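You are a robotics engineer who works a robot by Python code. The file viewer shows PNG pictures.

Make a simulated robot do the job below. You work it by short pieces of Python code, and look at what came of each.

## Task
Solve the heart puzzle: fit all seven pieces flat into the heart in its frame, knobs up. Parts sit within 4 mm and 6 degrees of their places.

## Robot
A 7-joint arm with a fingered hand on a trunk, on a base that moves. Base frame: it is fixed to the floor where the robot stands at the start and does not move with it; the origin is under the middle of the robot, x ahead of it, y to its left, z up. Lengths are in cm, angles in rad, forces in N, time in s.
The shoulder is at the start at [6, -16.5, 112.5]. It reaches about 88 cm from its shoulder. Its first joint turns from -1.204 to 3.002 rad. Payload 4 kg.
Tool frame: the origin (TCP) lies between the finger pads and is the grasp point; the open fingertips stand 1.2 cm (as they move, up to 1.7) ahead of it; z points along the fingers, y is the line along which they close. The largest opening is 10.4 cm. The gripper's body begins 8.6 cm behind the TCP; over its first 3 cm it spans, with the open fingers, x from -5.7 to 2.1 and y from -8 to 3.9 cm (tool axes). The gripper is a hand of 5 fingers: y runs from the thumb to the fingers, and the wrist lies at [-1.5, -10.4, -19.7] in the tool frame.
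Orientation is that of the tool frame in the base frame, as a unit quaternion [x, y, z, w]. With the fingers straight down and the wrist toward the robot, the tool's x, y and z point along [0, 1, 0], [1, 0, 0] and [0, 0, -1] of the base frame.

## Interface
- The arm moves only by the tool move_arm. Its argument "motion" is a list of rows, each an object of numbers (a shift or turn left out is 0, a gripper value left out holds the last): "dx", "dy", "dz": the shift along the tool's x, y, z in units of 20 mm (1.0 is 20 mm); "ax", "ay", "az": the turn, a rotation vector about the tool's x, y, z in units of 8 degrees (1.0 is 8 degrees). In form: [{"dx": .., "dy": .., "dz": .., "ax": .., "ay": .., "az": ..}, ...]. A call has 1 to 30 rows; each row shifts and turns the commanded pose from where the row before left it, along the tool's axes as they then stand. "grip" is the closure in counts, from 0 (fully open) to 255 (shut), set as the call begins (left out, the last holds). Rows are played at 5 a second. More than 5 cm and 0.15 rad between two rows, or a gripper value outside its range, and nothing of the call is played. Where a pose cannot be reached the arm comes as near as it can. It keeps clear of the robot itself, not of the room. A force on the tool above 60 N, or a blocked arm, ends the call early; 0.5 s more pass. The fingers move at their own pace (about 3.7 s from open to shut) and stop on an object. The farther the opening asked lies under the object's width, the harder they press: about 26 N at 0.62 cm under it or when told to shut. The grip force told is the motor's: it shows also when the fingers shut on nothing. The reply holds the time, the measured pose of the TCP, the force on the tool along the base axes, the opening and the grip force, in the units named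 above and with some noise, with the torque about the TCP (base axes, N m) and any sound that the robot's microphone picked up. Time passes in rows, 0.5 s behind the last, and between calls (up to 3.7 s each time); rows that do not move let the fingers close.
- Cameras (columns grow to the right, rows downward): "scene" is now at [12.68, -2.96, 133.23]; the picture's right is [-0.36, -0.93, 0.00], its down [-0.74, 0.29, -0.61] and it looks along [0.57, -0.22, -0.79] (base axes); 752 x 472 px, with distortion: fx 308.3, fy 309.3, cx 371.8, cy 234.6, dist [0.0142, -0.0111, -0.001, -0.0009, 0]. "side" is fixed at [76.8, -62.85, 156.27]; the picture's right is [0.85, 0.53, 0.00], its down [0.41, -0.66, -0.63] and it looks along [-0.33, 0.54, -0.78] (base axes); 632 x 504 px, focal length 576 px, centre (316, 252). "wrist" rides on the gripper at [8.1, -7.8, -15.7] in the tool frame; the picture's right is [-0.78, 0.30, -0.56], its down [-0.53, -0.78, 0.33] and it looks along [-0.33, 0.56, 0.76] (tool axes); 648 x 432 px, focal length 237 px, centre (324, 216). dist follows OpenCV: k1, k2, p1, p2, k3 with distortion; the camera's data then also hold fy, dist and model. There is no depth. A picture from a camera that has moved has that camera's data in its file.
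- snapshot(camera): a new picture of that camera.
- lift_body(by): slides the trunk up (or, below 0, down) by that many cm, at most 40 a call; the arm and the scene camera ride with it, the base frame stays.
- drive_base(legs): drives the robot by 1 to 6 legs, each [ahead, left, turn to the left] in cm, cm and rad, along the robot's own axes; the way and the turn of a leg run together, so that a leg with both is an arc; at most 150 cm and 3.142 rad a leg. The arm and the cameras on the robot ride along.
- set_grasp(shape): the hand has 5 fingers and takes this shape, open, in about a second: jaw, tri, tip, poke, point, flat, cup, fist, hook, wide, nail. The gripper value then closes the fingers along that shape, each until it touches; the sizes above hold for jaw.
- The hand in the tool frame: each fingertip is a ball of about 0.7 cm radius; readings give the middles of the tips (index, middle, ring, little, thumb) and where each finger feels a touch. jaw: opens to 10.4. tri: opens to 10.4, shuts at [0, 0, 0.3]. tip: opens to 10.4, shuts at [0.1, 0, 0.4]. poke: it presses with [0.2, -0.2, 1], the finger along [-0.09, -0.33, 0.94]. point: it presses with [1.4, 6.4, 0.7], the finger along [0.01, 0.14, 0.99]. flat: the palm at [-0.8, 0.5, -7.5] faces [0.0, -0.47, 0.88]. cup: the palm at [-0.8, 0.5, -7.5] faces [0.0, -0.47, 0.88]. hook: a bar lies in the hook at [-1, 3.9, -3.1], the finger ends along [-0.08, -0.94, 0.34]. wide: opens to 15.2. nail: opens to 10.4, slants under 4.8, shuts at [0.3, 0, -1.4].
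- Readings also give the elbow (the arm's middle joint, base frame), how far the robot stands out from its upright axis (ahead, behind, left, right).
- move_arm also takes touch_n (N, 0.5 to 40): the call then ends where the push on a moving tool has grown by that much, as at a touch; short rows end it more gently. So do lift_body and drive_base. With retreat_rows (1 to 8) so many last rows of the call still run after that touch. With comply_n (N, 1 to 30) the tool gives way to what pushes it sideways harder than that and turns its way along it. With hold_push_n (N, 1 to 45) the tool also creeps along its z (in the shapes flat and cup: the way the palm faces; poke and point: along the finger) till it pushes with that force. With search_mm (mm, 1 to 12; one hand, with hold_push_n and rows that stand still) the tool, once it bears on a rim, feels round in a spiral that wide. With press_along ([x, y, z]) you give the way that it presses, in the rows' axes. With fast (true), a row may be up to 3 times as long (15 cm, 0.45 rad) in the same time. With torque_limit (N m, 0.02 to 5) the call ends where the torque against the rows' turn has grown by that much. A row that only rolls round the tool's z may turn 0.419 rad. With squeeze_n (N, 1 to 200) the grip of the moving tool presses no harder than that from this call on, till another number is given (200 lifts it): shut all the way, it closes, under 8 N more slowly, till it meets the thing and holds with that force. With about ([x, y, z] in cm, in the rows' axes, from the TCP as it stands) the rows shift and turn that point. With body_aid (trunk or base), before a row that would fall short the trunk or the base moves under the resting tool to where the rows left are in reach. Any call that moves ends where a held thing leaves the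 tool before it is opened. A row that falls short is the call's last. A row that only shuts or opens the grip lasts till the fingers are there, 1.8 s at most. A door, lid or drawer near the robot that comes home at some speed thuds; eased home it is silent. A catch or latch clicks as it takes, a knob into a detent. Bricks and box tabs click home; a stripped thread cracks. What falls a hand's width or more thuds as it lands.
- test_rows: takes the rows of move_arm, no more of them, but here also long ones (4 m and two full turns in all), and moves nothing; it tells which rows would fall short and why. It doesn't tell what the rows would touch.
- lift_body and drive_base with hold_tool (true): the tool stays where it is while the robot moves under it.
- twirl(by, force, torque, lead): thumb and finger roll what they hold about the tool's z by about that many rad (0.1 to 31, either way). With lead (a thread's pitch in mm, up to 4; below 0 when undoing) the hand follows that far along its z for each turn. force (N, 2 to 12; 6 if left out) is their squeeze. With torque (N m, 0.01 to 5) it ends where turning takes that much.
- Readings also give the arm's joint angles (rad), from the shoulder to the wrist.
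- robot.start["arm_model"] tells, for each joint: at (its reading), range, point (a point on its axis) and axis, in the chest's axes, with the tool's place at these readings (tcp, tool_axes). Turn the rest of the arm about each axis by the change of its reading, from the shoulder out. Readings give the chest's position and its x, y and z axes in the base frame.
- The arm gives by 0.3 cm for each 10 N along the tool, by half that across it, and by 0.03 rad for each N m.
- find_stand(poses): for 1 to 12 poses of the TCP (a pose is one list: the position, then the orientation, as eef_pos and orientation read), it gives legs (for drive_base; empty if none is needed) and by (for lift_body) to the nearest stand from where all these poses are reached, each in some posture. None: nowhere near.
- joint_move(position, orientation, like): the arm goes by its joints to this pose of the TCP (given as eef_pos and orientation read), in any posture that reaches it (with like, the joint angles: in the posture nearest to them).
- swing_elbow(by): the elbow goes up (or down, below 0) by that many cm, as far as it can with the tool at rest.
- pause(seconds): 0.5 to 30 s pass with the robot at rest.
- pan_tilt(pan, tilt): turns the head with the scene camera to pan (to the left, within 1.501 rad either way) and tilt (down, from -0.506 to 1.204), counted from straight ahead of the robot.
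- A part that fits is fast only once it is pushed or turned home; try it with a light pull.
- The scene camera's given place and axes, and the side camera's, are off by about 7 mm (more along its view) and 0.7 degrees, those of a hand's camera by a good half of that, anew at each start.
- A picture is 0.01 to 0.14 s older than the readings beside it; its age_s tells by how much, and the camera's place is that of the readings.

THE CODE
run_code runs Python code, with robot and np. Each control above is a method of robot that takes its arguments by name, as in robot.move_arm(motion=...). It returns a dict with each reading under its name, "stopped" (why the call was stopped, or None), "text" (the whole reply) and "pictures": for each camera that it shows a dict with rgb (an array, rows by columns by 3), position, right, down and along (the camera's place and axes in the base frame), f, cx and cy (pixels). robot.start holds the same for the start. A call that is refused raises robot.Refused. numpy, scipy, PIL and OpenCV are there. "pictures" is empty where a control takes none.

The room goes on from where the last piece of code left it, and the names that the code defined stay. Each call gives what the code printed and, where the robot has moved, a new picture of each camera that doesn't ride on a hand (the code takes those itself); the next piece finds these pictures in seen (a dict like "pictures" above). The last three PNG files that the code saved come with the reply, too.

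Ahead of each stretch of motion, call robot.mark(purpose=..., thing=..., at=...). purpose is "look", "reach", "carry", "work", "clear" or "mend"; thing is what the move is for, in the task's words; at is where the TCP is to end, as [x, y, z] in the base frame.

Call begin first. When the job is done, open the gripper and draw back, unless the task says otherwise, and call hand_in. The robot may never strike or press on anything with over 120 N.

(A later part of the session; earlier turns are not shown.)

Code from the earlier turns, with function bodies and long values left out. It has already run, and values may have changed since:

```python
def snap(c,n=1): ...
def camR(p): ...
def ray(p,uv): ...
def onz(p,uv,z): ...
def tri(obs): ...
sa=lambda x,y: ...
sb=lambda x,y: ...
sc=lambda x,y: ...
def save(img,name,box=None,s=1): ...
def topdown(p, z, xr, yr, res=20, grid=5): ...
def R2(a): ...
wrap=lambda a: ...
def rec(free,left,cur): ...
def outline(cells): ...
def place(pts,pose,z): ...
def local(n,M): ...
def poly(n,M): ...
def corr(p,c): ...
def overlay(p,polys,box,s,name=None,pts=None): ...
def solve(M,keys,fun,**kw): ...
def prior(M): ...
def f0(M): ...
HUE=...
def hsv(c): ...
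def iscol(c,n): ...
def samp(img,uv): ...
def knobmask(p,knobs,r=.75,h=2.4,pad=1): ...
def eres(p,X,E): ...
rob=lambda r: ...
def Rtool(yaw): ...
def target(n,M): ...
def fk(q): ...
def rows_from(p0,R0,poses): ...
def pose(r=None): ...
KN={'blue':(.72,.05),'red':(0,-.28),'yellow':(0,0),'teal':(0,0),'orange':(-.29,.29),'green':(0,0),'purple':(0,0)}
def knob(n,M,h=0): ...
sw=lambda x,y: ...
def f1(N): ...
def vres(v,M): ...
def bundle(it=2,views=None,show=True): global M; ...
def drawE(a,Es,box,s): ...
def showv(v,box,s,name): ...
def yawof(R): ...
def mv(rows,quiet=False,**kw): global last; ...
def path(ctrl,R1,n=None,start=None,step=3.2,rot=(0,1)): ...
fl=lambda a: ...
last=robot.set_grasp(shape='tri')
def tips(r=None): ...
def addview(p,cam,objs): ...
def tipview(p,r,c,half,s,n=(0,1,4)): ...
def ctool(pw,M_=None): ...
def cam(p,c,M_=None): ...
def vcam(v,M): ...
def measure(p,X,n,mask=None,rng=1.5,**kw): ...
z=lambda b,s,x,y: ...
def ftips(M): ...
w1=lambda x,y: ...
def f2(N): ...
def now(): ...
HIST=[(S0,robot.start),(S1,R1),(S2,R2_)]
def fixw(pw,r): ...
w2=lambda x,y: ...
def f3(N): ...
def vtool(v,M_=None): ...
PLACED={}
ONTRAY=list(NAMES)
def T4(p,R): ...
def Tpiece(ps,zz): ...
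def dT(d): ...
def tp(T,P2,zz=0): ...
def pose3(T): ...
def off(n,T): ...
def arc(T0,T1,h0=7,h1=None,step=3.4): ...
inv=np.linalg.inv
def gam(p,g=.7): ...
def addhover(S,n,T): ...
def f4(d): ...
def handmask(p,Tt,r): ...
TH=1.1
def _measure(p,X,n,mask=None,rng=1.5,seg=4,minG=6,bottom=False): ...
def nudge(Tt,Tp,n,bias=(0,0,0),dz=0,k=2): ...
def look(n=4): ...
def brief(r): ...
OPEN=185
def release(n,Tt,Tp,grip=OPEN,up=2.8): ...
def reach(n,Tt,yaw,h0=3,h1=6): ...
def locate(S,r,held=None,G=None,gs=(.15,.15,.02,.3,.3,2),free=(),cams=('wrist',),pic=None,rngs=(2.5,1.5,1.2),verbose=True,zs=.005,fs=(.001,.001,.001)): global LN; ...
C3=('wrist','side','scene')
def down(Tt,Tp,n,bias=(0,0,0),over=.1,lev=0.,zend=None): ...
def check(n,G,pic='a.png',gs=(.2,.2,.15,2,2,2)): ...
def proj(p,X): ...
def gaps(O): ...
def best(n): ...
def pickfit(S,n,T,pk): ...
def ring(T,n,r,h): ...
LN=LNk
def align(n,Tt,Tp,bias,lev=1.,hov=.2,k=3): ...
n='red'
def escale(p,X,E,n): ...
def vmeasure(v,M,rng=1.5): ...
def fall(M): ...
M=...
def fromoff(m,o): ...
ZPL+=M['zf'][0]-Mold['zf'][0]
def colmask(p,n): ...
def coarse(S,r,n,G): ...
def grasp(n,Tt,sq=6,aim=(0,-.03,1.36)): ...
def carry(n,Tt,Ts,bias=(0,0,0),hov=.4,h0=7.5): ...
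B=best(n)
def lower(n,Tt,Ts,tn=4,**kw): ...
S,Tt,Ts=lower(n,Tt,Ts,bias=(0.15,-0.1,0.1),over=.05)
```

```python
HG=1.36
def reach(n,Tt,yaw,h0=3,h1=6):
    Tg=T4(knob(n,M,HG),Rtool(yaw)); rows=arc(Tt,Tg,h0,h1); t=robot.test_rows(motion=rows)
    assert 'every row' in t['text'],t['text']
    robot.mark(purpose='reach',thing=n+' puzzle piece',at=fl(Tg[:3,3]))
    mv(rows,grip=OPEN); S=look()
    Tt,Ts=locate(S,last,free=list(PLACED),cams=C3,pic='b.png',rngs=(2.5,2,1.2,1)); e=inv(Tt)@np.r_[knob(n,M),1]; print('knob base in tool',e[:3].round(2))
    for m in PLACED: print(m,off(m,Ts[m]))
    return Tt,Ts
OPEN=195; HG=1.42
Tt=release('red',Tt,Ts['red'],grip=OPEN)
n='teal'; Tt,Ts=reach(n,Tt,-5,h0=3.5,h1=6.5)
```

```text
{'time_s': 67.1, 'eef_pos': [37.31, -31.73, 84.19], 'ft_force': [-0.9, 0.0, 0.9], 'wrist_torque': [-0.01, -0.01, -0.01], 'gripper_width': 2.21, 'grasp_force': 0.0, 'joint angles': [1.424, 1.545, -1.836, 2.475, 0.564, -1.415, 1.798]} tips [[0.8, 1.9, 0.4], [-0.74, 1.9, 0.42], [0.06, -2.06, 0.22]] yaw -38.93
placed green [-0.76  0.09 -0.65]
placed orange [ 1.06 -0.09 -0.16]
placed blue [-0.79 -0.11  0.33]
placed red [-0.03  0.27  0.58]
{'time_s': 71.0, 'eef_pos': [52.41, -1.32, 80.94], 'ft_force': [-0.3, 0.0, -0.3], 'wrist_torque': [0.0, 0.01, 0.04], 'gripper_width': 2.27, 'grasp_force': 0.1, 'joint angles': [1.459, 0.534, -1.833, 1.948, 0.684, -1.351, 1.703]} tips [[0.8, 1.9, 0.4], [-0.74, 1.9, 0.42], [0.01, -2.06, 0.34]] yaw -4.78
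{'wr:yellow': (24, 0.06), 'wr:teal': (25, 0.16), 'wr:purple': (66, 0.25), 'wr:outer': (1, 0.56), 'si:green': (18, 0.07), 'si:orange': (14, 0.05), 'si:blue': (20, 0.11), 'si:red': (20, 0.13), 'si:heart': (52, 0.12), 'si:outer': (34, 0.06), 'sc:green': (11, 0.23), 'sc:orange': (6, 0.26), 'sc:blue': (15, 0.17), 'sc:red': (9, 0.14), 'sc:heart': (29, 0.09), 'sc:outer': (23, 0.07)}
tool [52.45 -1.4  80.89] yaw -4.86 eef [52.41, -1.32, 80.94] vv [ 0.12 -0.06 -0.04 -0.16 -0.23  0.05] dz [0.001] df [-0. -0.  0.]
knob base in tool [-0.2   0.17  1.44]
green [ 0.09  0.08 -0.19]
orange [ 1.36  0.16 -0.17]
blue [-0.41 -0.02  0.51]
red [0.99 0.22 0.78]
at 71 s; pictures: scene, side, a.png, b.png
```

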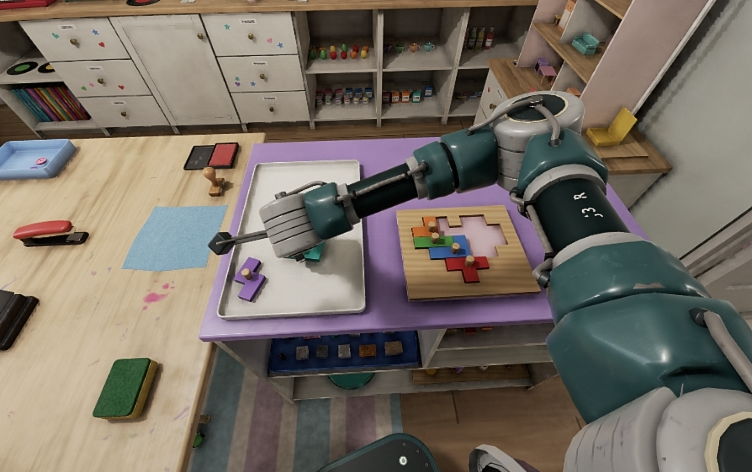

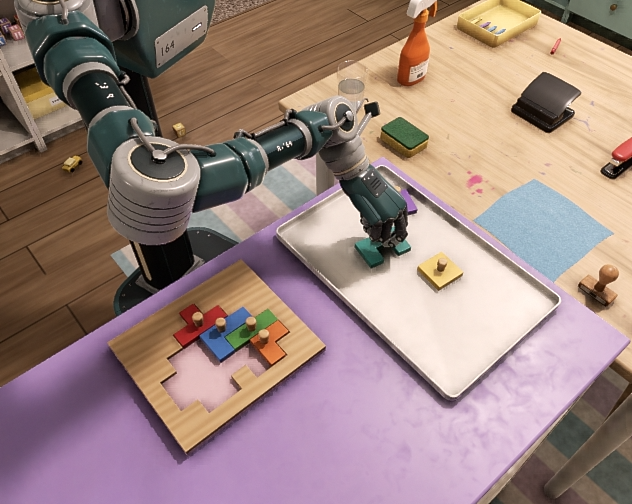

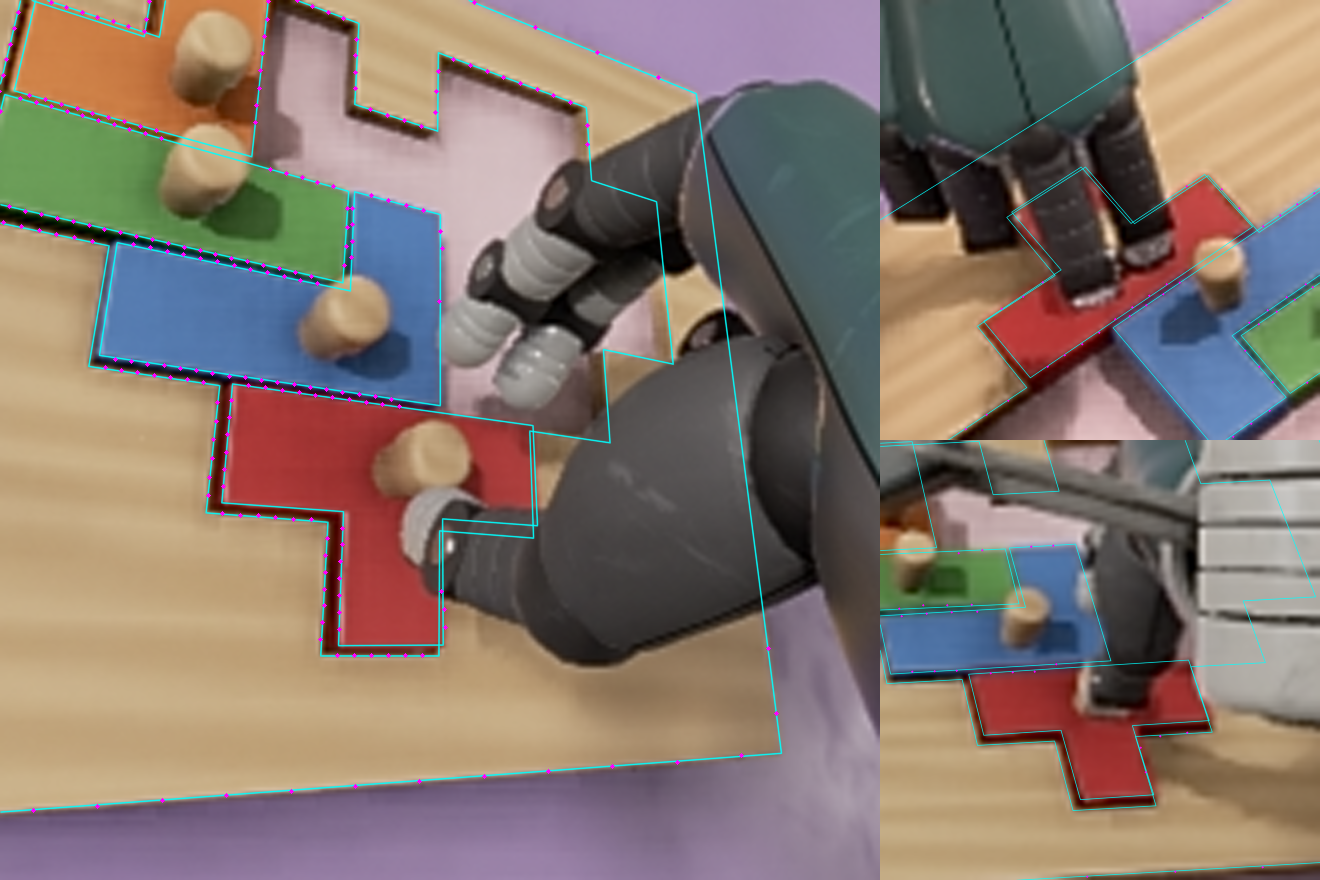

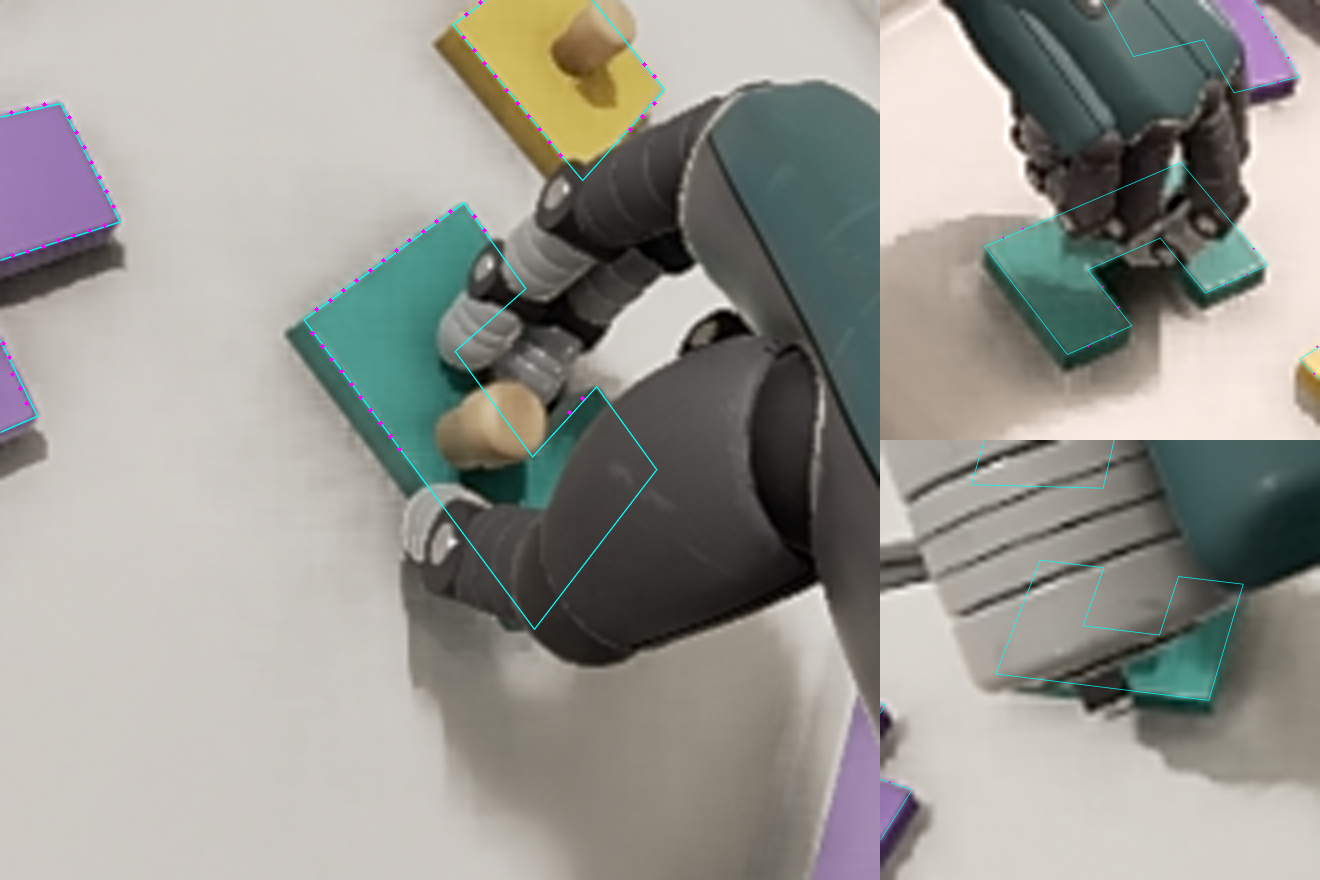

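```python
S_,r_=HIST[-2]
_,T_=locate(S_,r_,free=list(PLACED),cams=C3,rngs=(1.3,1,1),zs=.2,fs=(.1,.1,.3)); print(ZPL,M['zf'],{m:off(m,T_[m]).tolist() for m in PLACED})
ZPL+=LN['dz'][0]
for m in PLACED: PLACED[m]=pose3(T_[m])
S,Tt,Ts=grasp('teal',Tt,aim=(-.02,-.02,1.36))
```

```text
{'wr:green': (45, 0.05), 'wr:orange': (30, 0.06), 'wr:blue': (41, 0.14), 'wr:red': (26, 0.11), 'wr:heart': (75, 0.09), 'wr:outer': (49, 0.09), 'si:green': (19, 0.19), 'si:orange': (14, 0.08), 'si:blue': (20, 0.16), 'si:red': (14, 0.21), 'si:heart': (52, 0.14), 'si:outer': (30, 0.06), 'sc:green': (12, 0.26), 'sc:orange': (5, 0.34), 'sc:blue': (10, 0.14), 'sc:red': (6, 0.26), 'sc:heart': (5, 0.12), 'sc:outer': (13, 0.13)}
tool [ 37.35 -31.84  84.12] yaw -38.89 eef [37.31, -31.73, 84.19] vv [-0.01 -0.05 -0.01 -0.01  0.1  -0.08] dz [-0.024] df [-0.007 -0.007  0.047]
80.08384325283349 [79.65530521] {'green': [-0.66, 0.05, -0.6], 'orange': [1.09, -0.13, -0.16], 'blue': [-0.7, -0.14, 0.36], 'red': [0.14, 0.23, 0.56]}
centring by [-0.18  0.19  0.08]
{'time_s': 72.7, 'eef_pos': [52.61, -1.44, 80.88], 'ft_force': [0.2, 0.5, -0.5], 'mean force': [0.16, 0.16, 0.55], 'wrist_torque': [-0.05, -0.04, -0.02], 'gripper_width': 0.64, 'grasp_force': 6.2, 'touch': [[0.64, 0.88, 0.6], [-0.55, 0.69, 0.04], None, None, [0.06, -0.8, 0.24]], 'joint angles': [1.457, 0.539, -1.833, 1.944, 0.682, -1.344, 1.698]} tips [[0.92, 0.88, 0.43], [-0.88, 1.04, 0.49], [0.0, -1.22, 0.24]] yaw -4.78
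coarse [-0.05  0.03  0.33 -2.75 -0.01  0.58]
{'wr:yellow': (25, 0.09), 'wr:purple': (66, 0.25), 'wr:teal': (26, 0.08), 'wr:outer': (1, 0.02), 'wr:bot': (17, 0.06), 'si:green': (19, 0.18), 'si:orange': (14, 0.08), 'si:blue': (20, 0.14), 'si:red': (20, 0.11), 'si:heart': (52, 0.13), 'si:outer': (34, 0.06), 'si:bot': (5, 0.05), 'sc:green': (11, 0.28), 'sc:orange': (6, 0.21), 'sc:blue': (17, 0.14), 'sc:red': (9, 0.31), 'sc:heart': (27, 0.1), 'sc:outer': (21, 0.08), 'sc:bot': (2, 0.26)}
tool [52.64 -1.63 80.82] yaw -4.92 eef [52.61, -1.44, 80.88] vv [ 0.17  0.    0.01 -0.16 -0.15  0.06] dz [-0.] df [-0.  0.  0.]
g [-0.    0.08 -0.3   2.66 -0.61 -0.17] +- [0.01 0.01 0.02 0.23 0.25 0.13] z 79.48 tilt [0.1 0.5] bottom off [-334.85  -31.03  -11.41]
in hand [0.01 0.05 1.34] turned 0.37
at 73 s; pictures: scene, side, a.png
```

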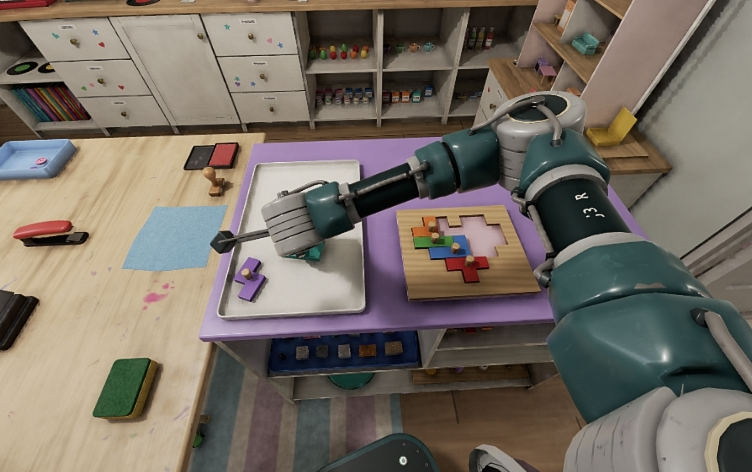

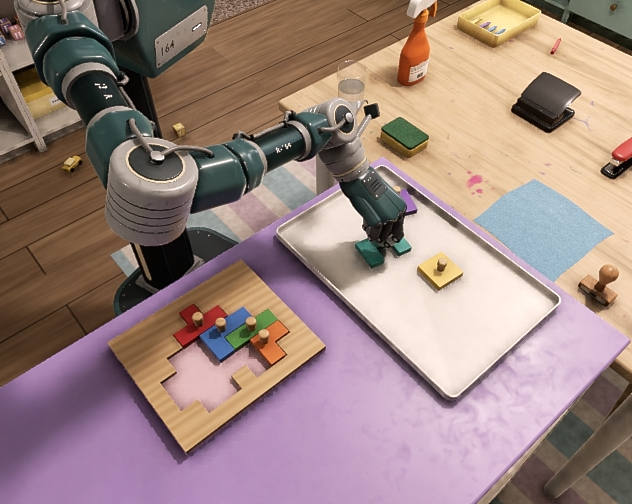

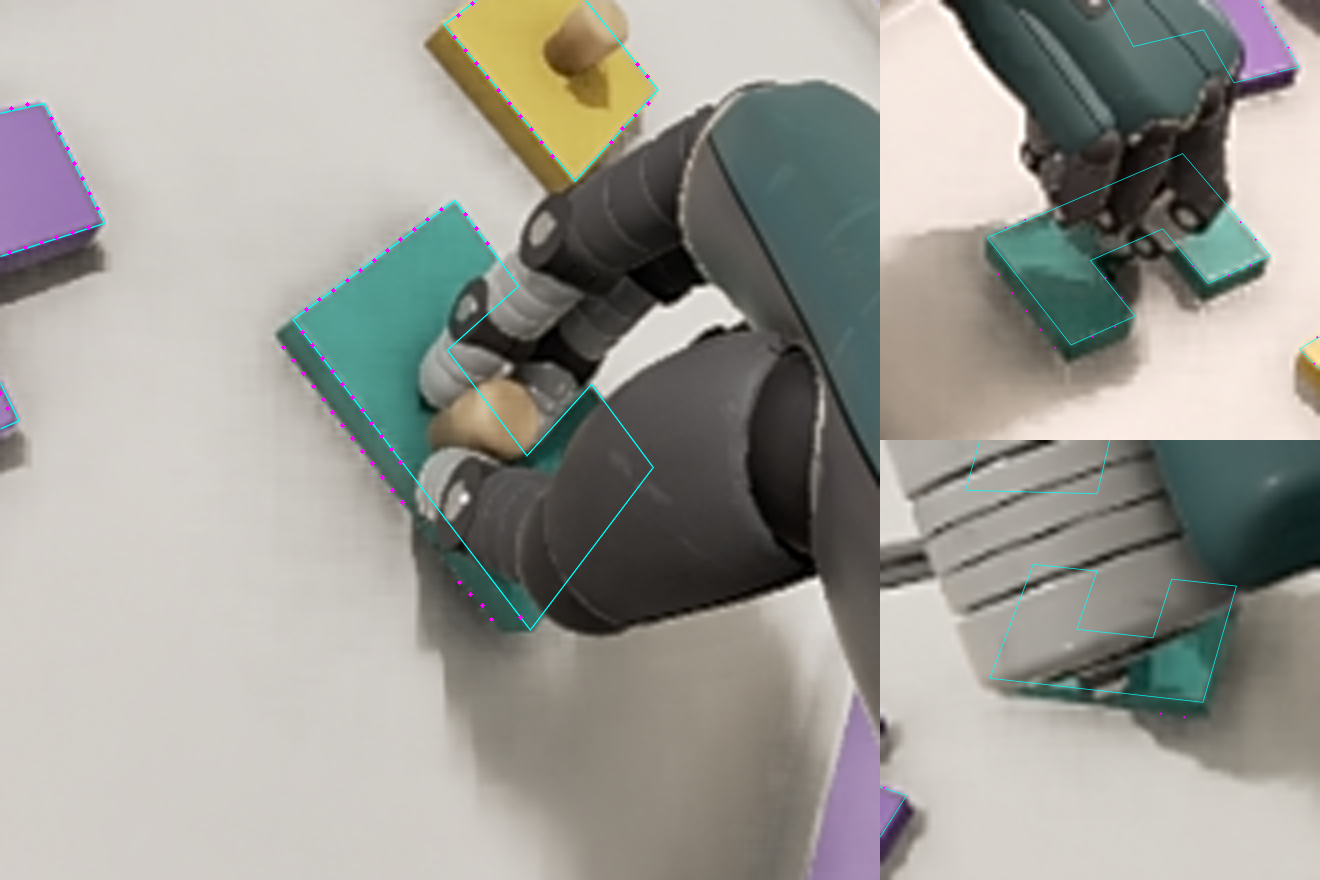

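```python
HUE['teal']=(160,178)
B=best(n)
S,Tt,Ts=carry(n,Tt,Ts,B,h0=8,hov=.35)
```

```text
plan {'yellow': [-0.3, 0.2, -0.0], 'teal': [0.4, -0.1, 0.1], 'purple': [0.0, -0.0, -0.0]} gaps {('frame', (1, 0)): 1.1, ('orange', (-1, 0)): 1.0, ('frame', (0, 1)): 1.6, ('frame', (-1, 0)): 1.9, ('yellow', (0, -1)): 1.5, ('green', (0, -1)): 1.7, ('purple', (1, 0)): 1.3, ('blue', (0, -1)): 1.6}
other knobs in tool {'green': [6.3, -0.2], 'orange': [5.2, 2.7], 'blue': [4.2, -4.2], 'red': [3.6, -7.8]}
{'time_s': 76.8, 'eef_pos': [45.34, -34.52, 83.04], 'ft_force': [-0.5, 0.5, -0.5], 'wrist_torque': [0.01, 0.0, 0.0], 'gripper_width': 0.68, 'grasp_force': 6.4, 'touch': [[0.63, 0.77, 0.5], [-0.47, 0.71, 0.07], None, None, [-0.07, -0.8, 0.35]], 'joint angles': [1.47, 1.573, -1.815, 2.079, 1.005, -0.707, 0.646]} tips [[0.92, 0.88, 0.43], [-0.88, 1.04, 0.49], [0.0, -1.22, 0.24]] yaw 6.32
coarse [ -0.02   0.14   0.95 -13.8    0.66  -0.86]
{'wr:green': (53, 0.14), 'wr:orange': (29, 0.05), 'wr:blue': (71, 0.19), 'wr:red': (66, 0.15), 'wr:teal': (12, 0.1), 'wr:heart': (115, 0.1), 'wr:outer': (35, 0.12), 'wr:bot': (13, 0.02), 'si:green': (8, 0.29), 'si:orange': (13, 0.17), 'si:blue': (1, 0.21), 'si:red': (2, 0.07), 'si:teal': (14, 0.3), 'si:heart': (43, 0.12), 'si:outer': (30, 0.04), 'sc:green': (11, 0.3), 'sc:orange': (6, 0.08), 'sc:blue': (9, 0.17), 'sc:red': (9, 0.21), 'sc:teal': (1, 0.08), 'sc:heart': (20, 0.07), 'sc:outer': (15, 0.05), 'sc:bot': (3, 0.1)}
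tool [ 45.5  -34.58  82.88] yaw 6.37 eef [45.34, -34.52, 83.04] vv [-0.   -0.05  0.09  0.    0.01 -0.03] dz [0.01] df [-0.    -0.001 -0.   ]
g [-0.01  0.13  0.12 -0.22 -1.11  0.49] +- [0.01 0.01 0.02 0.24 0.26 0.16] z 82.61 tilt [13.56 -3.34] bottom off [ 0.27 -0.83 -0.31]
green [-0.43  0.1  -0.83]
orange [ 0.79 -0.14 -0.22]
blue [-0.8  -0.15  0.16]
red [0.65 0.49 0.48]
teal [ 0.09  1.85 -0.31]
in hand [0.03 0.14 0.27]
at 77 s; pictures: scene, side, b.png
```

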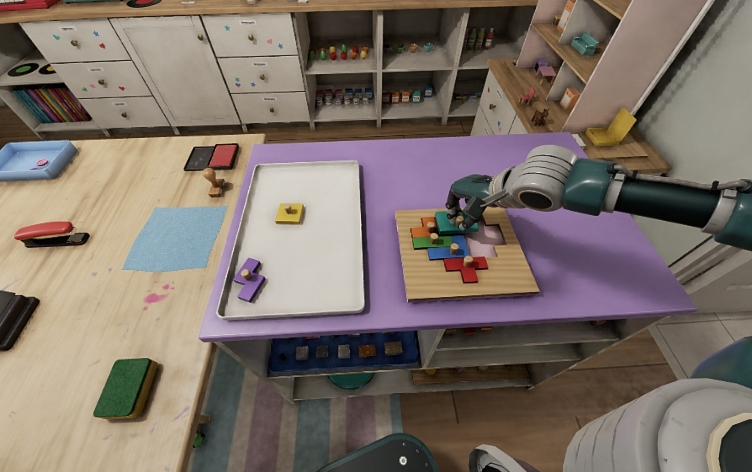

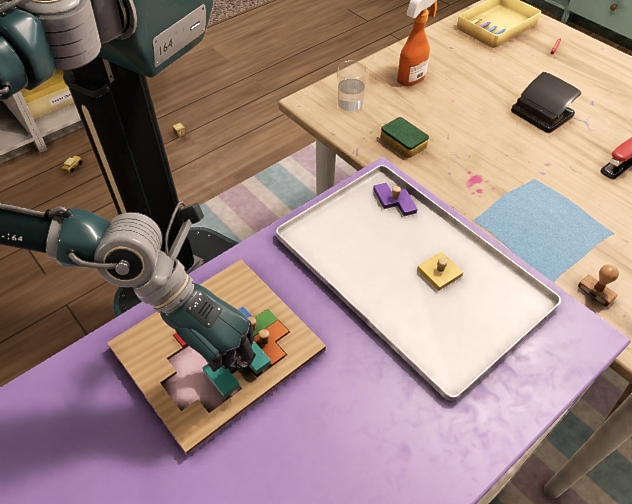

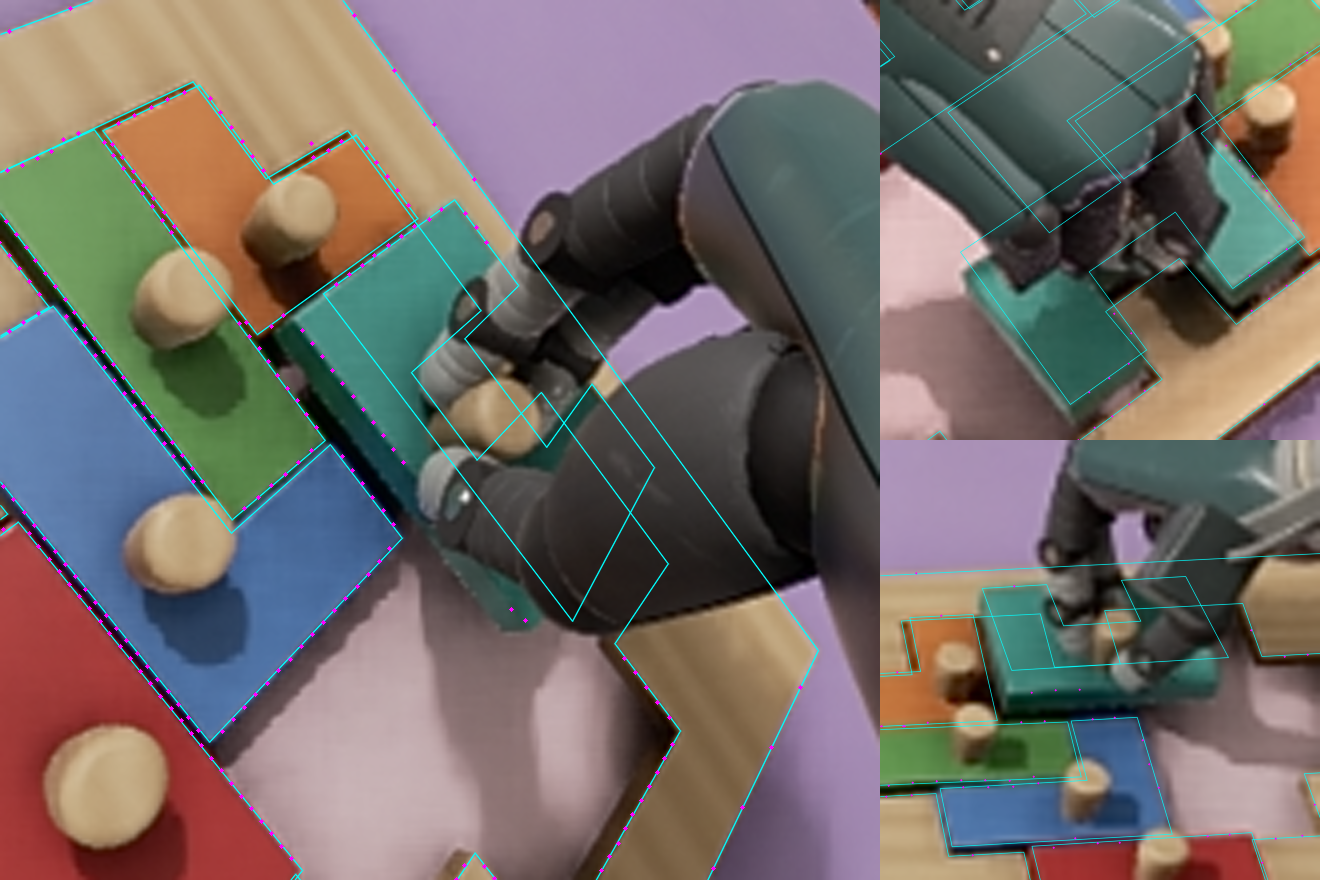

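```python
HUE['teal']=(150,200)
S_,r_=HIST[-2]
T_t,T_=locate(S_,r_,cams=C3,verbose=False)
T_t,T_=locate(S_,r_,n,inv(T_t)@Tpiece(M[n],M['zp'][0]),gs=(.15,.15,.05,.5,.5,2),cams=C3,rngs=(2,1.3,1),verbose=False)
G=inv(T_t)@T_[n]; print(G[:3,3])
Tt,Ts=locate(S,last,n,G,gs=(.1,.1,.1,1.5,1.5,1.5),free=list(PLACED),cams=C3,pic='b.png',rngs=(2,1.3,1,1))
for m in list(PLACED)+[n]: print(m,off(m,Ts[m]))
for m in PLACED: PLACED[m]=pose3(Ts[m])
B=best(n)
```

```text
[0.01369412 0.04381885 1.3365297 ]
{'wr:green': (53, 0.14), 'wr:orange': (27, 0.04), 'wr:blue': (71, 0.19), 'wr:red': (66, 0.15), 'wr:teal': (26, 0.07), 'wr:heart': (114, 0.1), 'wr:outer': (35, 0.11), 'wr:bot': (9, 0.29), 'si:green': (8, 0.3), 'si:orange': (13, 0.18), 'si:blue': (1, 0.22), 'si:red': (2, 0.06), 'si:teal': (13, 0.05), 'si:heart': (43, 0.12), 'si:outer': (30, 0.04), 'si:bot': (2, 1.12), 'sc:green': (11, 0.28), 'sc:orange': (6, 0.08), 'sc:blue': (9, 0.13), 'sc:red': (9, 0.24), 'sc:teal': (5, 0.08), 'sc:heart': (19, 0.09), 'sc:outer': (16, 0.06), 'sc:bot': (4, 1.25)}
tool [ 45.5  -34.58  82.88] yaw 6.38 eef [45.34, -34.52, 83.04] vv [-0.   -0.06  0.09 -0.    0.01 -0.04] dz [0.009] df [-0. -0. -0.]
g [-0.05 -0.05  0.14 -0.98 -0.18  0.05] +- [0.01 0.01 0.02 0.23 0.23 0.12] z 81.69 tilt [1.22 0.3 ] bottom off [ 0.14  0.24 -0.11]
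green [-0.44  0.1  -0.82]
orange [ 0.77 -0.15 -0.23]
blue [-0.81 -0.15  0.16]
red [0.65 0.5  0.48]
teal [ 0.01  0.45 -0.11]
plan {'yellow': [-0.2, 0.3, -0.0], 'teal': [0.3, -0.1, 0.0], 'purple': [-0.1, -0.0, -0.0]} gaps {('frame', (1, 0)): 1.2, ('orange', (-1, 0)): 1.1, ('frame', (0, 1)): 1.6, ('frame', (-1, 0)): 1.8, ('yellow', (0, -1)): 1.4, ('green', (0, -1)): 1.8, ('purple', (1, 0)): 1.4, ('blue', (0, -1)): 1.7}
at 77 s; pictures: b.png
```

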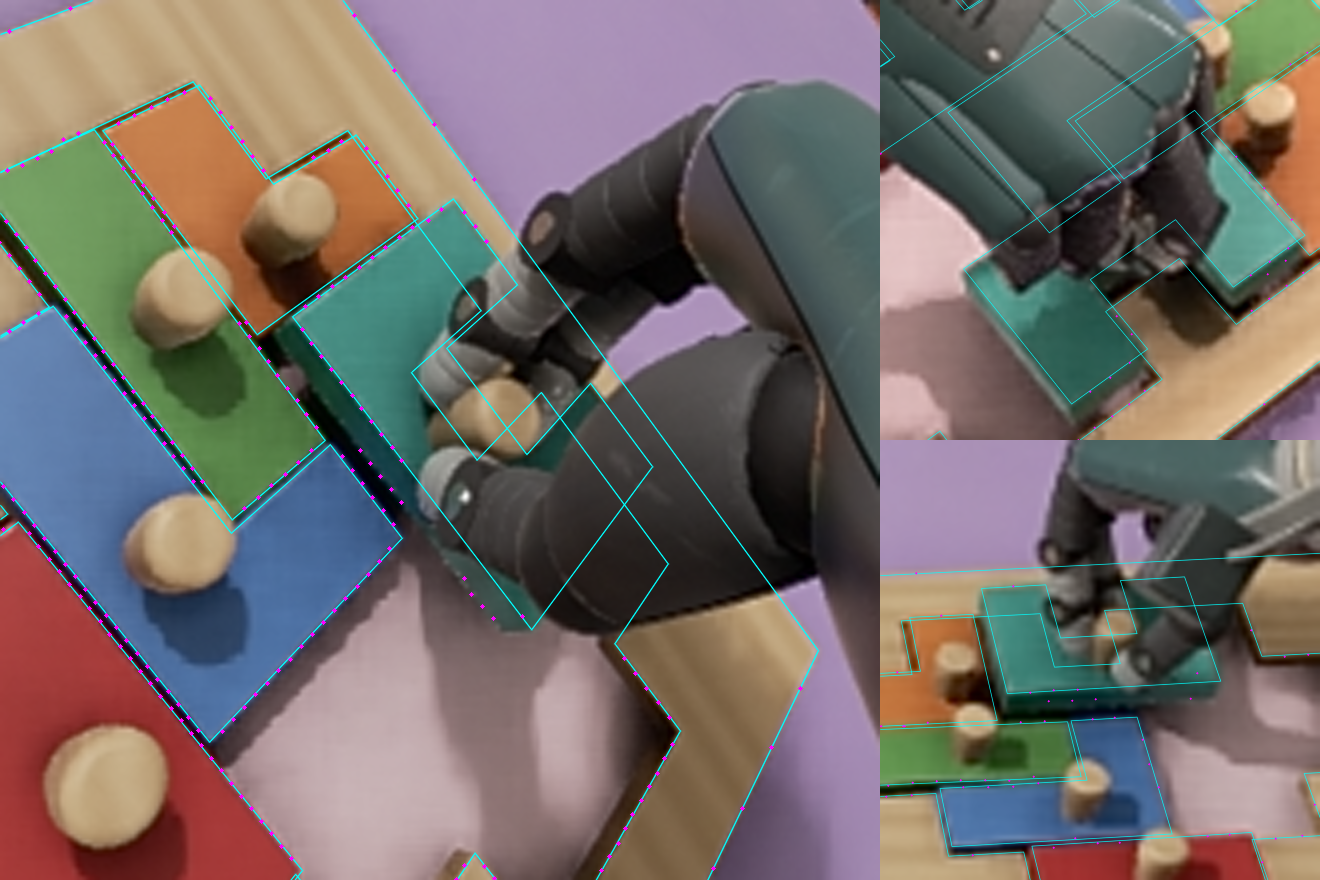

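```python
S,Tt,Ts=lower(n,Tt,Ts,bias=(0.4,0.1,0),over=.05)
```

```text
aim [ 45.48 -34.6   81.21] 6.49
{'time_s': 79.0, 'eef_pos': [45.47, -34.44, 81.47], 'ft_force': [0.2, -0.7, 3.1], 'wrist_torque': [0.02, -0.04, 0.0], 'gripper_width': 0.7, 'grasp_force': 5.6, 'touch': [[0.6, 0.86, 0.67], [-0.55, 0.66, 0.21], None, None, [0.01, -0.99, 0.47]], 'joint angles': [1.435, 1.559, -1.834, 2.063, 0.948, -0.658, 0.682]} tips [[0.92, 0.88, 0.43], [-0.88, 1.04, 0.49], [0.0, -1.22, 0.24]] yaw 6.65
{'wr:green': (45, 0.06), 'wr:orange': (28, 0.03), 'wr:blue': (68, 0.14), 'wr:red': (89, 0.22), 'wr:teal': (26, 0.05), 'wr:heart': (123, 0.11), 'wr:outer': (34, 0.15), 'si:green': (8, 0.27), 'si:orange': (13, 0.13), 'si:blue': (2, 0.18), 'si:teal': (13, 0.12), 'si:heart': (33, 0.1), 'si:outer': (29, 0.04), 'si:bot': (3, 1.17), 'sc:green': (9, 0.36), 'sc:orange': (6, 0.15), 'sc:blue': (6, 0.16), 'sc:red': (9, 0.25), 'sc:teal': (5, 0.45), 'sc:heart': (19, 0.06), 'sc:outer': (16, 0.08)}
tool [ 45.47 -34.53  81.31] yaw 6.72 eef [45.47, -34.44, 81.47] vv [-0.02  0.1   0.01  0.04 -0.04 -0.04] dz [0.011] df [-0.    -0.001 -0.   ]
g [ 0.02  0.03 -0.04  0.74 -0.21 -0.38] +- [0.01 0.01 0.02 0.26 0.29 0.13] z 80.08 tilt [0.17 0.75] bottom off [ 0.03  0.46 -0.16]
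green [-0.2  -0.02 -1.04]
orange [ 0.79 -0.14 -0.22]
blue [-0.85 -0.31  0.09]
red [0.42 0.47 0.39]
teal [-0.12  0.45 -0.16]
at 79 s; pictures: scene, side, a.png
```

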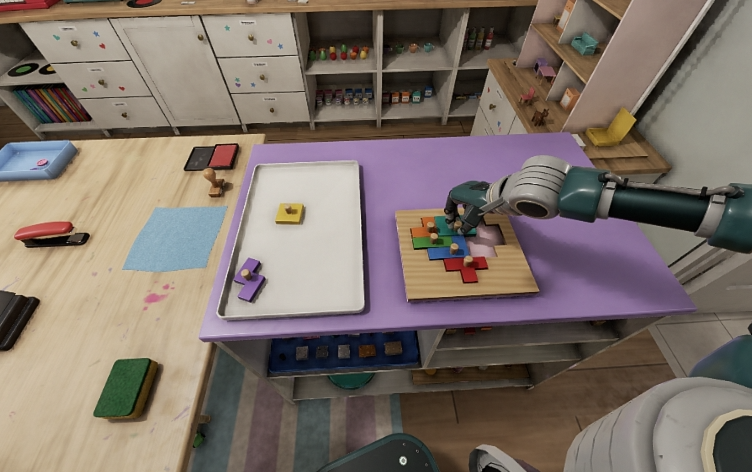

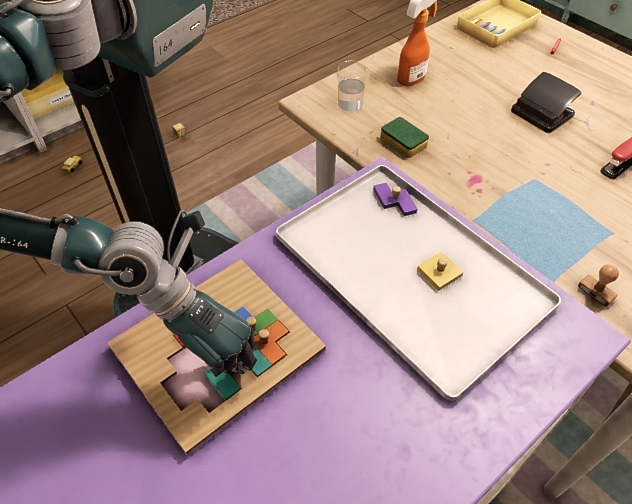

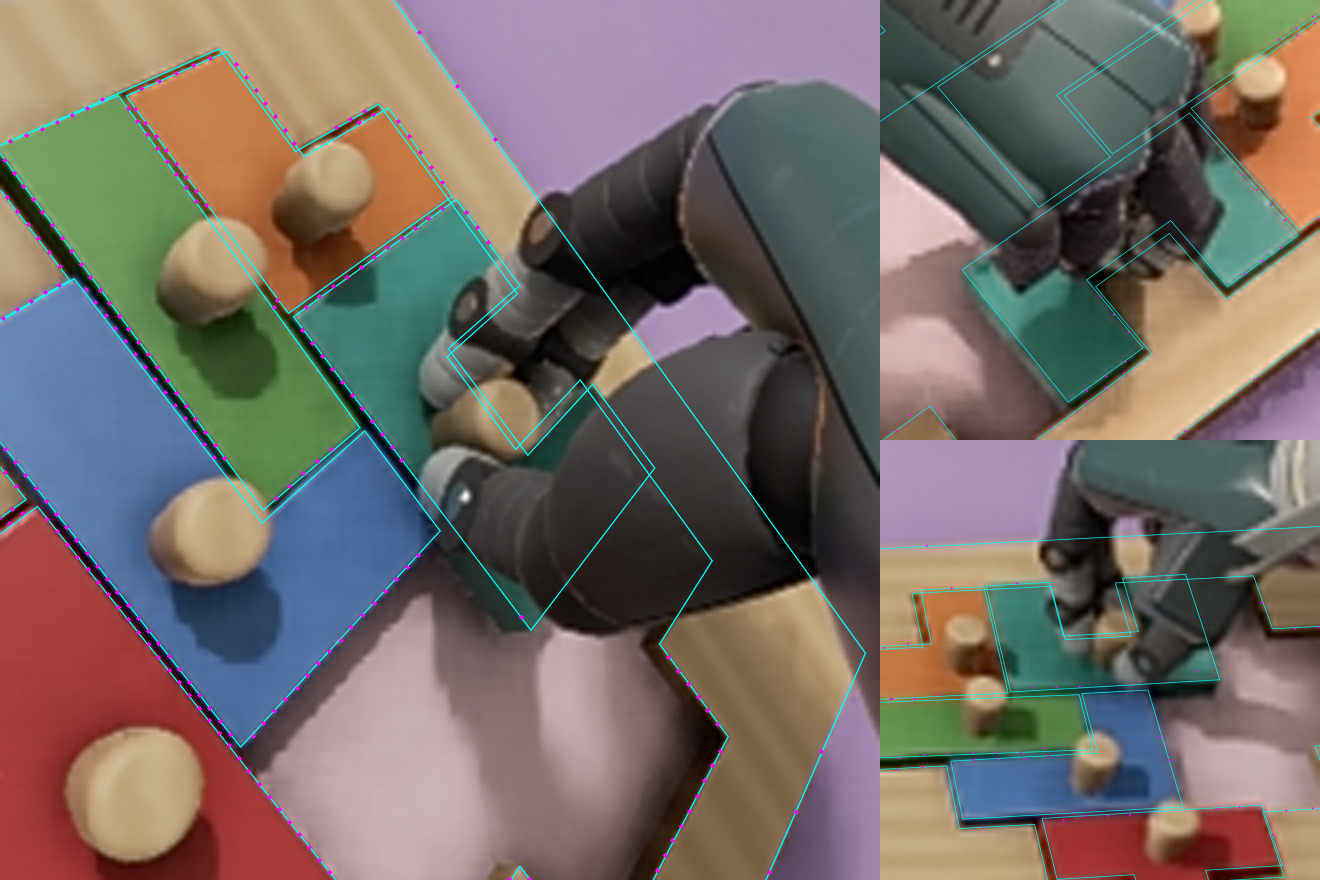

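```python
OPEN=188
Tt=release('teal',Tt,Ts['teal'],grip=OPEN)
n='purple'; Tt,Ts=reach(n,Tt,-10,h0=3.5,h1=6.5)
```

```text
{'time_s': 81.3, 'eef_pos': [45.35, -34.57, 84.09], 'ft_force': [-0.5, 0.0, 0.9], 'wrist_torque': [0.02, 0.01, -0.01], 'gripper_width': 2.88, 'grasp_force': 0.1, 'joint angles': [1.468, 1.585, -1.778, 2.089, 1.04, -0.728, 0.614]} tips [[0.93, 2.15, 0.38], [-0.92, 2.05, 0.35], [0.04, -2.18, 0.31]] yaw 6.65
placed green [-0.13  0.11 -0.86]
placed orange [ 0.73 -0.08 -0.13]
placed blue [-0.72 -0.36  0.07]
placed red [0.62 0.41 0.48]
placed teal [-0.03  0.65  0.  ]
{'time_s': 86.1, 'eef_pos': [50.28, 9.3, 81.05], 'ft_force': [1.8, 0.2, 0.3], 'wrist_torque': [0.0, 0.01, 0.03], 'gripper_width': 2.88, 'grasp_force': 0.0, 'joint angles': [1.36, 0.22, -1.726, 1.796, 0.691, -1.578, 1.829]} tips [[0.93, 2.15, 0.38], [-0.92, 2.05, 0.35], [0.04, -2.18, 0.31]] yaw -9.98
{'wr:yellow': (1, 0.11), 'wr:purple': (25, 0.11), 'si:green': (18, 0.06), 'si:orange': (14, 0.03), 'si:blue': (17, 0.13), 'si:red': (20, 0.18), 'si:teal': (28, 0.04), 'si:heart': (39, 0.09), 'si:outer': (34, 0.04), 'sc:green': (12, 0.33), 'sc:orange': (6, 0.18), 'sc:blue': (4, 0.22), 'sc:red': (5, 0.1), 'sc:teal': (1, 0.49), 'sc:outer': (7, 0.04)}
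tool [50.28  9.24 80.95] yaw -9.93 eef [50.28, 9.3, 81.05] vv [ 0.    0.01 -0.03 -0.04 -0.03  0.05] dz [-0.] df [-0. -0.  0.]
knob base in tool [-0.01  0.12  1.5 ]
green [ 0.03 -0.15 -0.34]
orange [ 1.29 -0.02 -0.07]
blue [-0.48 -0.52  0.56]
red [-0.47  0.    1.13]
teal [0.23 0.74 0.13]
at 86 s; pictures: scene, side, a.png, b.png
```

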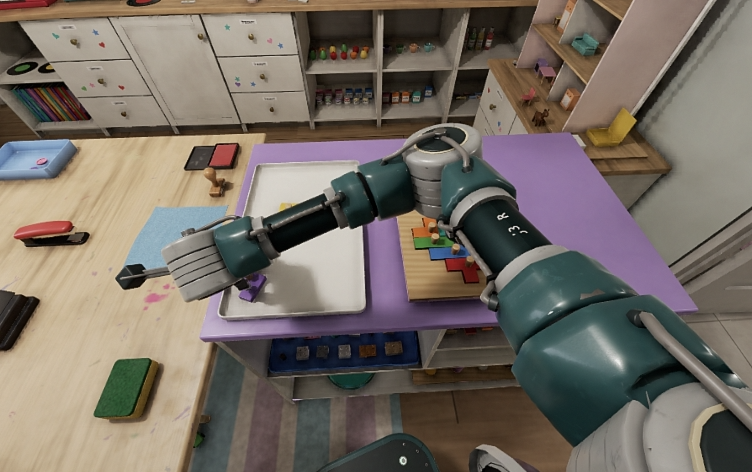

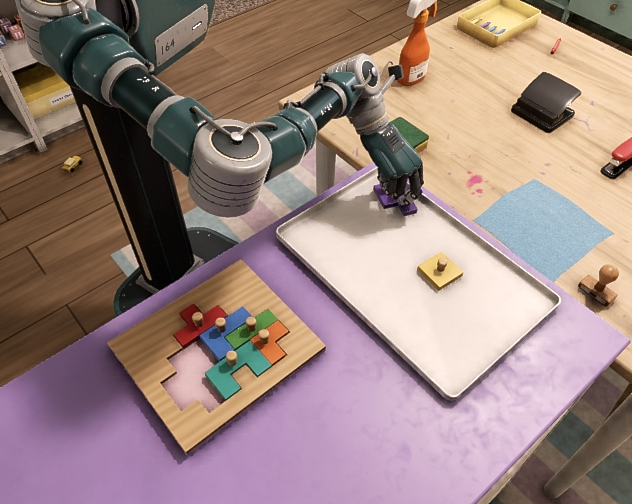

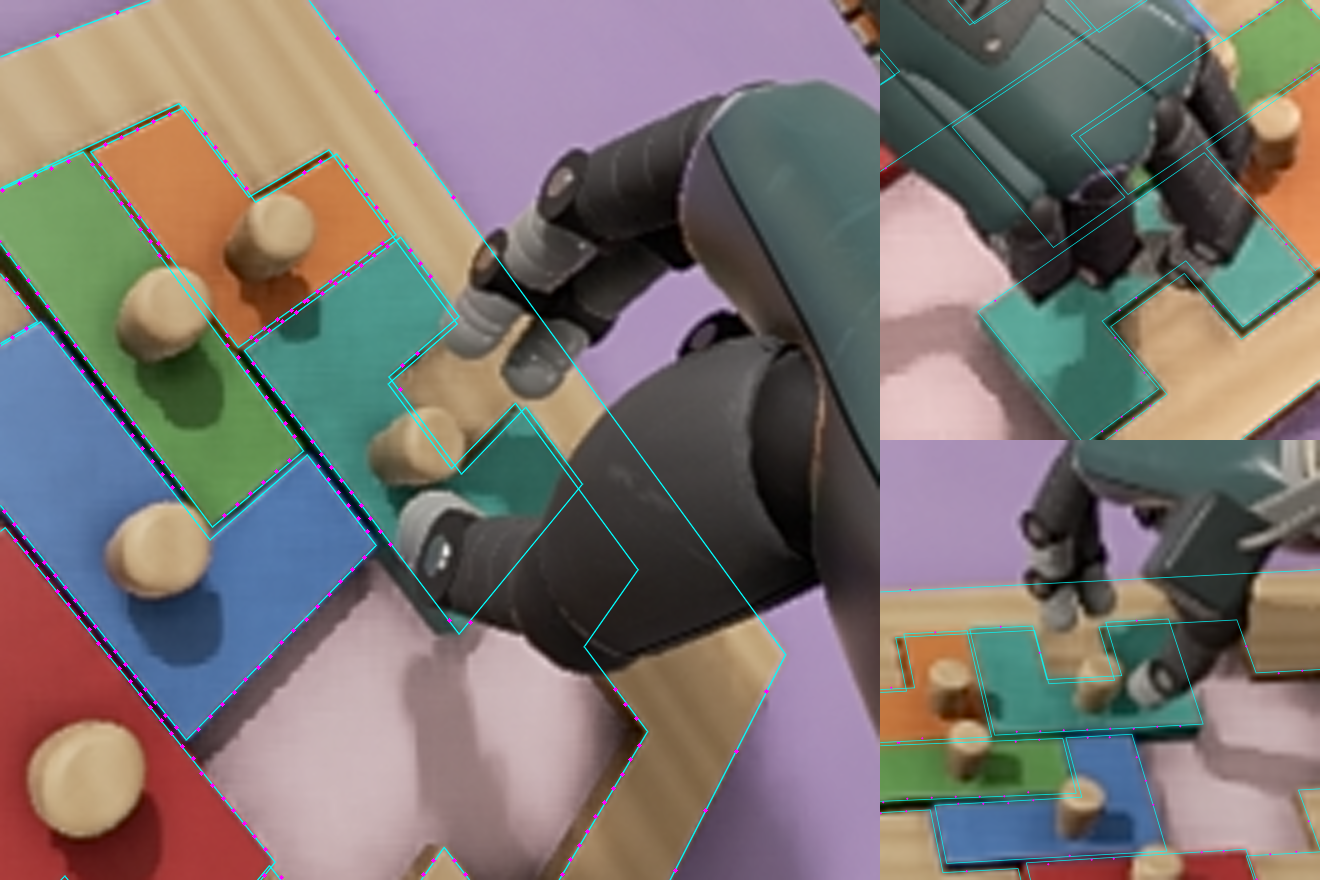

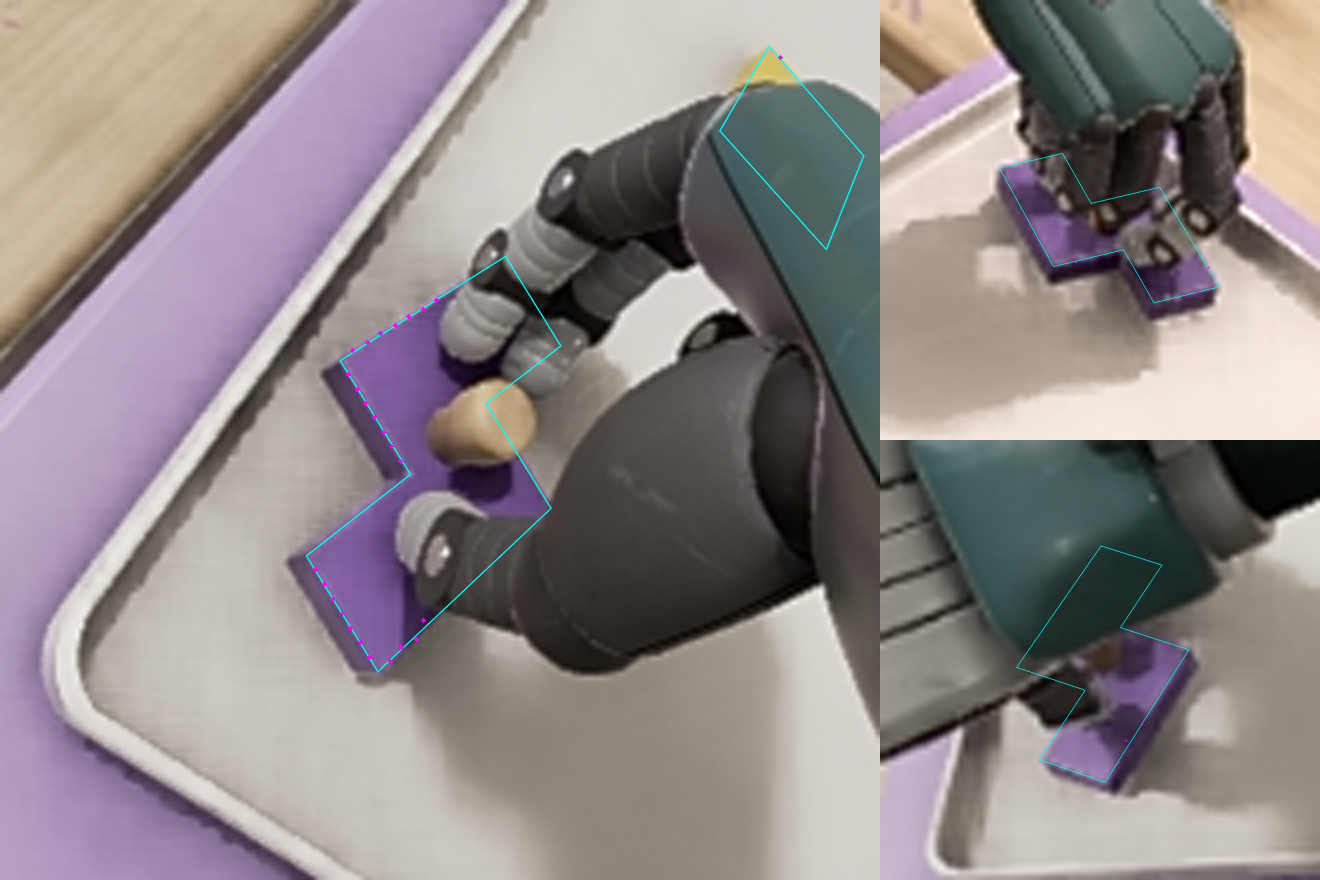

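```python
coarse_=coarse
coarse=lambda S,r,n,G:G
S,Tt,Ts=grasp('purple',Tt,aim=(-.0,0.0,1.36))
```

```text
centring by [-0.01  0.12  0.14]
{'time_s': 87.8, 'eef_pos': [50.39, 9.24, 80.77], 'ft_force': [-0.8, -0.8, -0.3], 'mean force': [0.36, 0.12, 0.5], 'wrist_torque': [-0.02, -0.01, -0.02], 'gripper_width': 0.79, 'grasp_force': 4.1, 'touch': [[0.47, 0.95, 0.12], [-0.8, 0.85, 0.49], None, None, [0.12, -0.82, 0.43]], 'joint angles': [1.356, 0.22, -1.728, 1.791, 0.689, -1.571, 1.826]} tips [[0.88, 1.17, 0.39], [-0.94, 1.11, 0.4], [0.13, -1.19, 0.31]] yaw -9.98
{'wr:yellow': (1, 0.01), 'wr:purple': (27, 0.11), 'wr:bot': (14, 0.05), 'si:green': (18, 0.15), 'si:orange': (14, 0.09), 'si:blue': (17, 0.18), 'si:red': (20, 0.17), 'si:teal': (28, 0.06), 'si:heart': (39, 0.07), 'si:outer': (34, 0.05), 'sc:green': (12, 0.3), 'sc:orange': (6, 0.2), 'sc:blue': (7, 0.09), 'sc:red': (6, 0.31), 'sc:teal': (1, 0.58), 'sc:heart': (6, 0.06), 'sc:outer': (9, 0.2), 'sc:bot': (6, 0.14)}
tool [50.43  9.19 80.71] yaw -9.89 eef [50.39, 9.24, 80.77] vv [ 0.   -0.02 -0.05  0.02  0.01 -0.  ] dz [0.] df [-0. -0.  0.]
g [ 0.13  0.15  0.1   0.44  0.01 -1.53] +- [0.01 0.01 0.03 0.5  0.29 0.19] z 79.46 tilt [-0.34 -0.24] bottom off [-502.11  -83.71  -23.95]
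in hand [0.07 0.19 1.26] turned -1.49
at 88 s; pictures: scene, side, a.png
```

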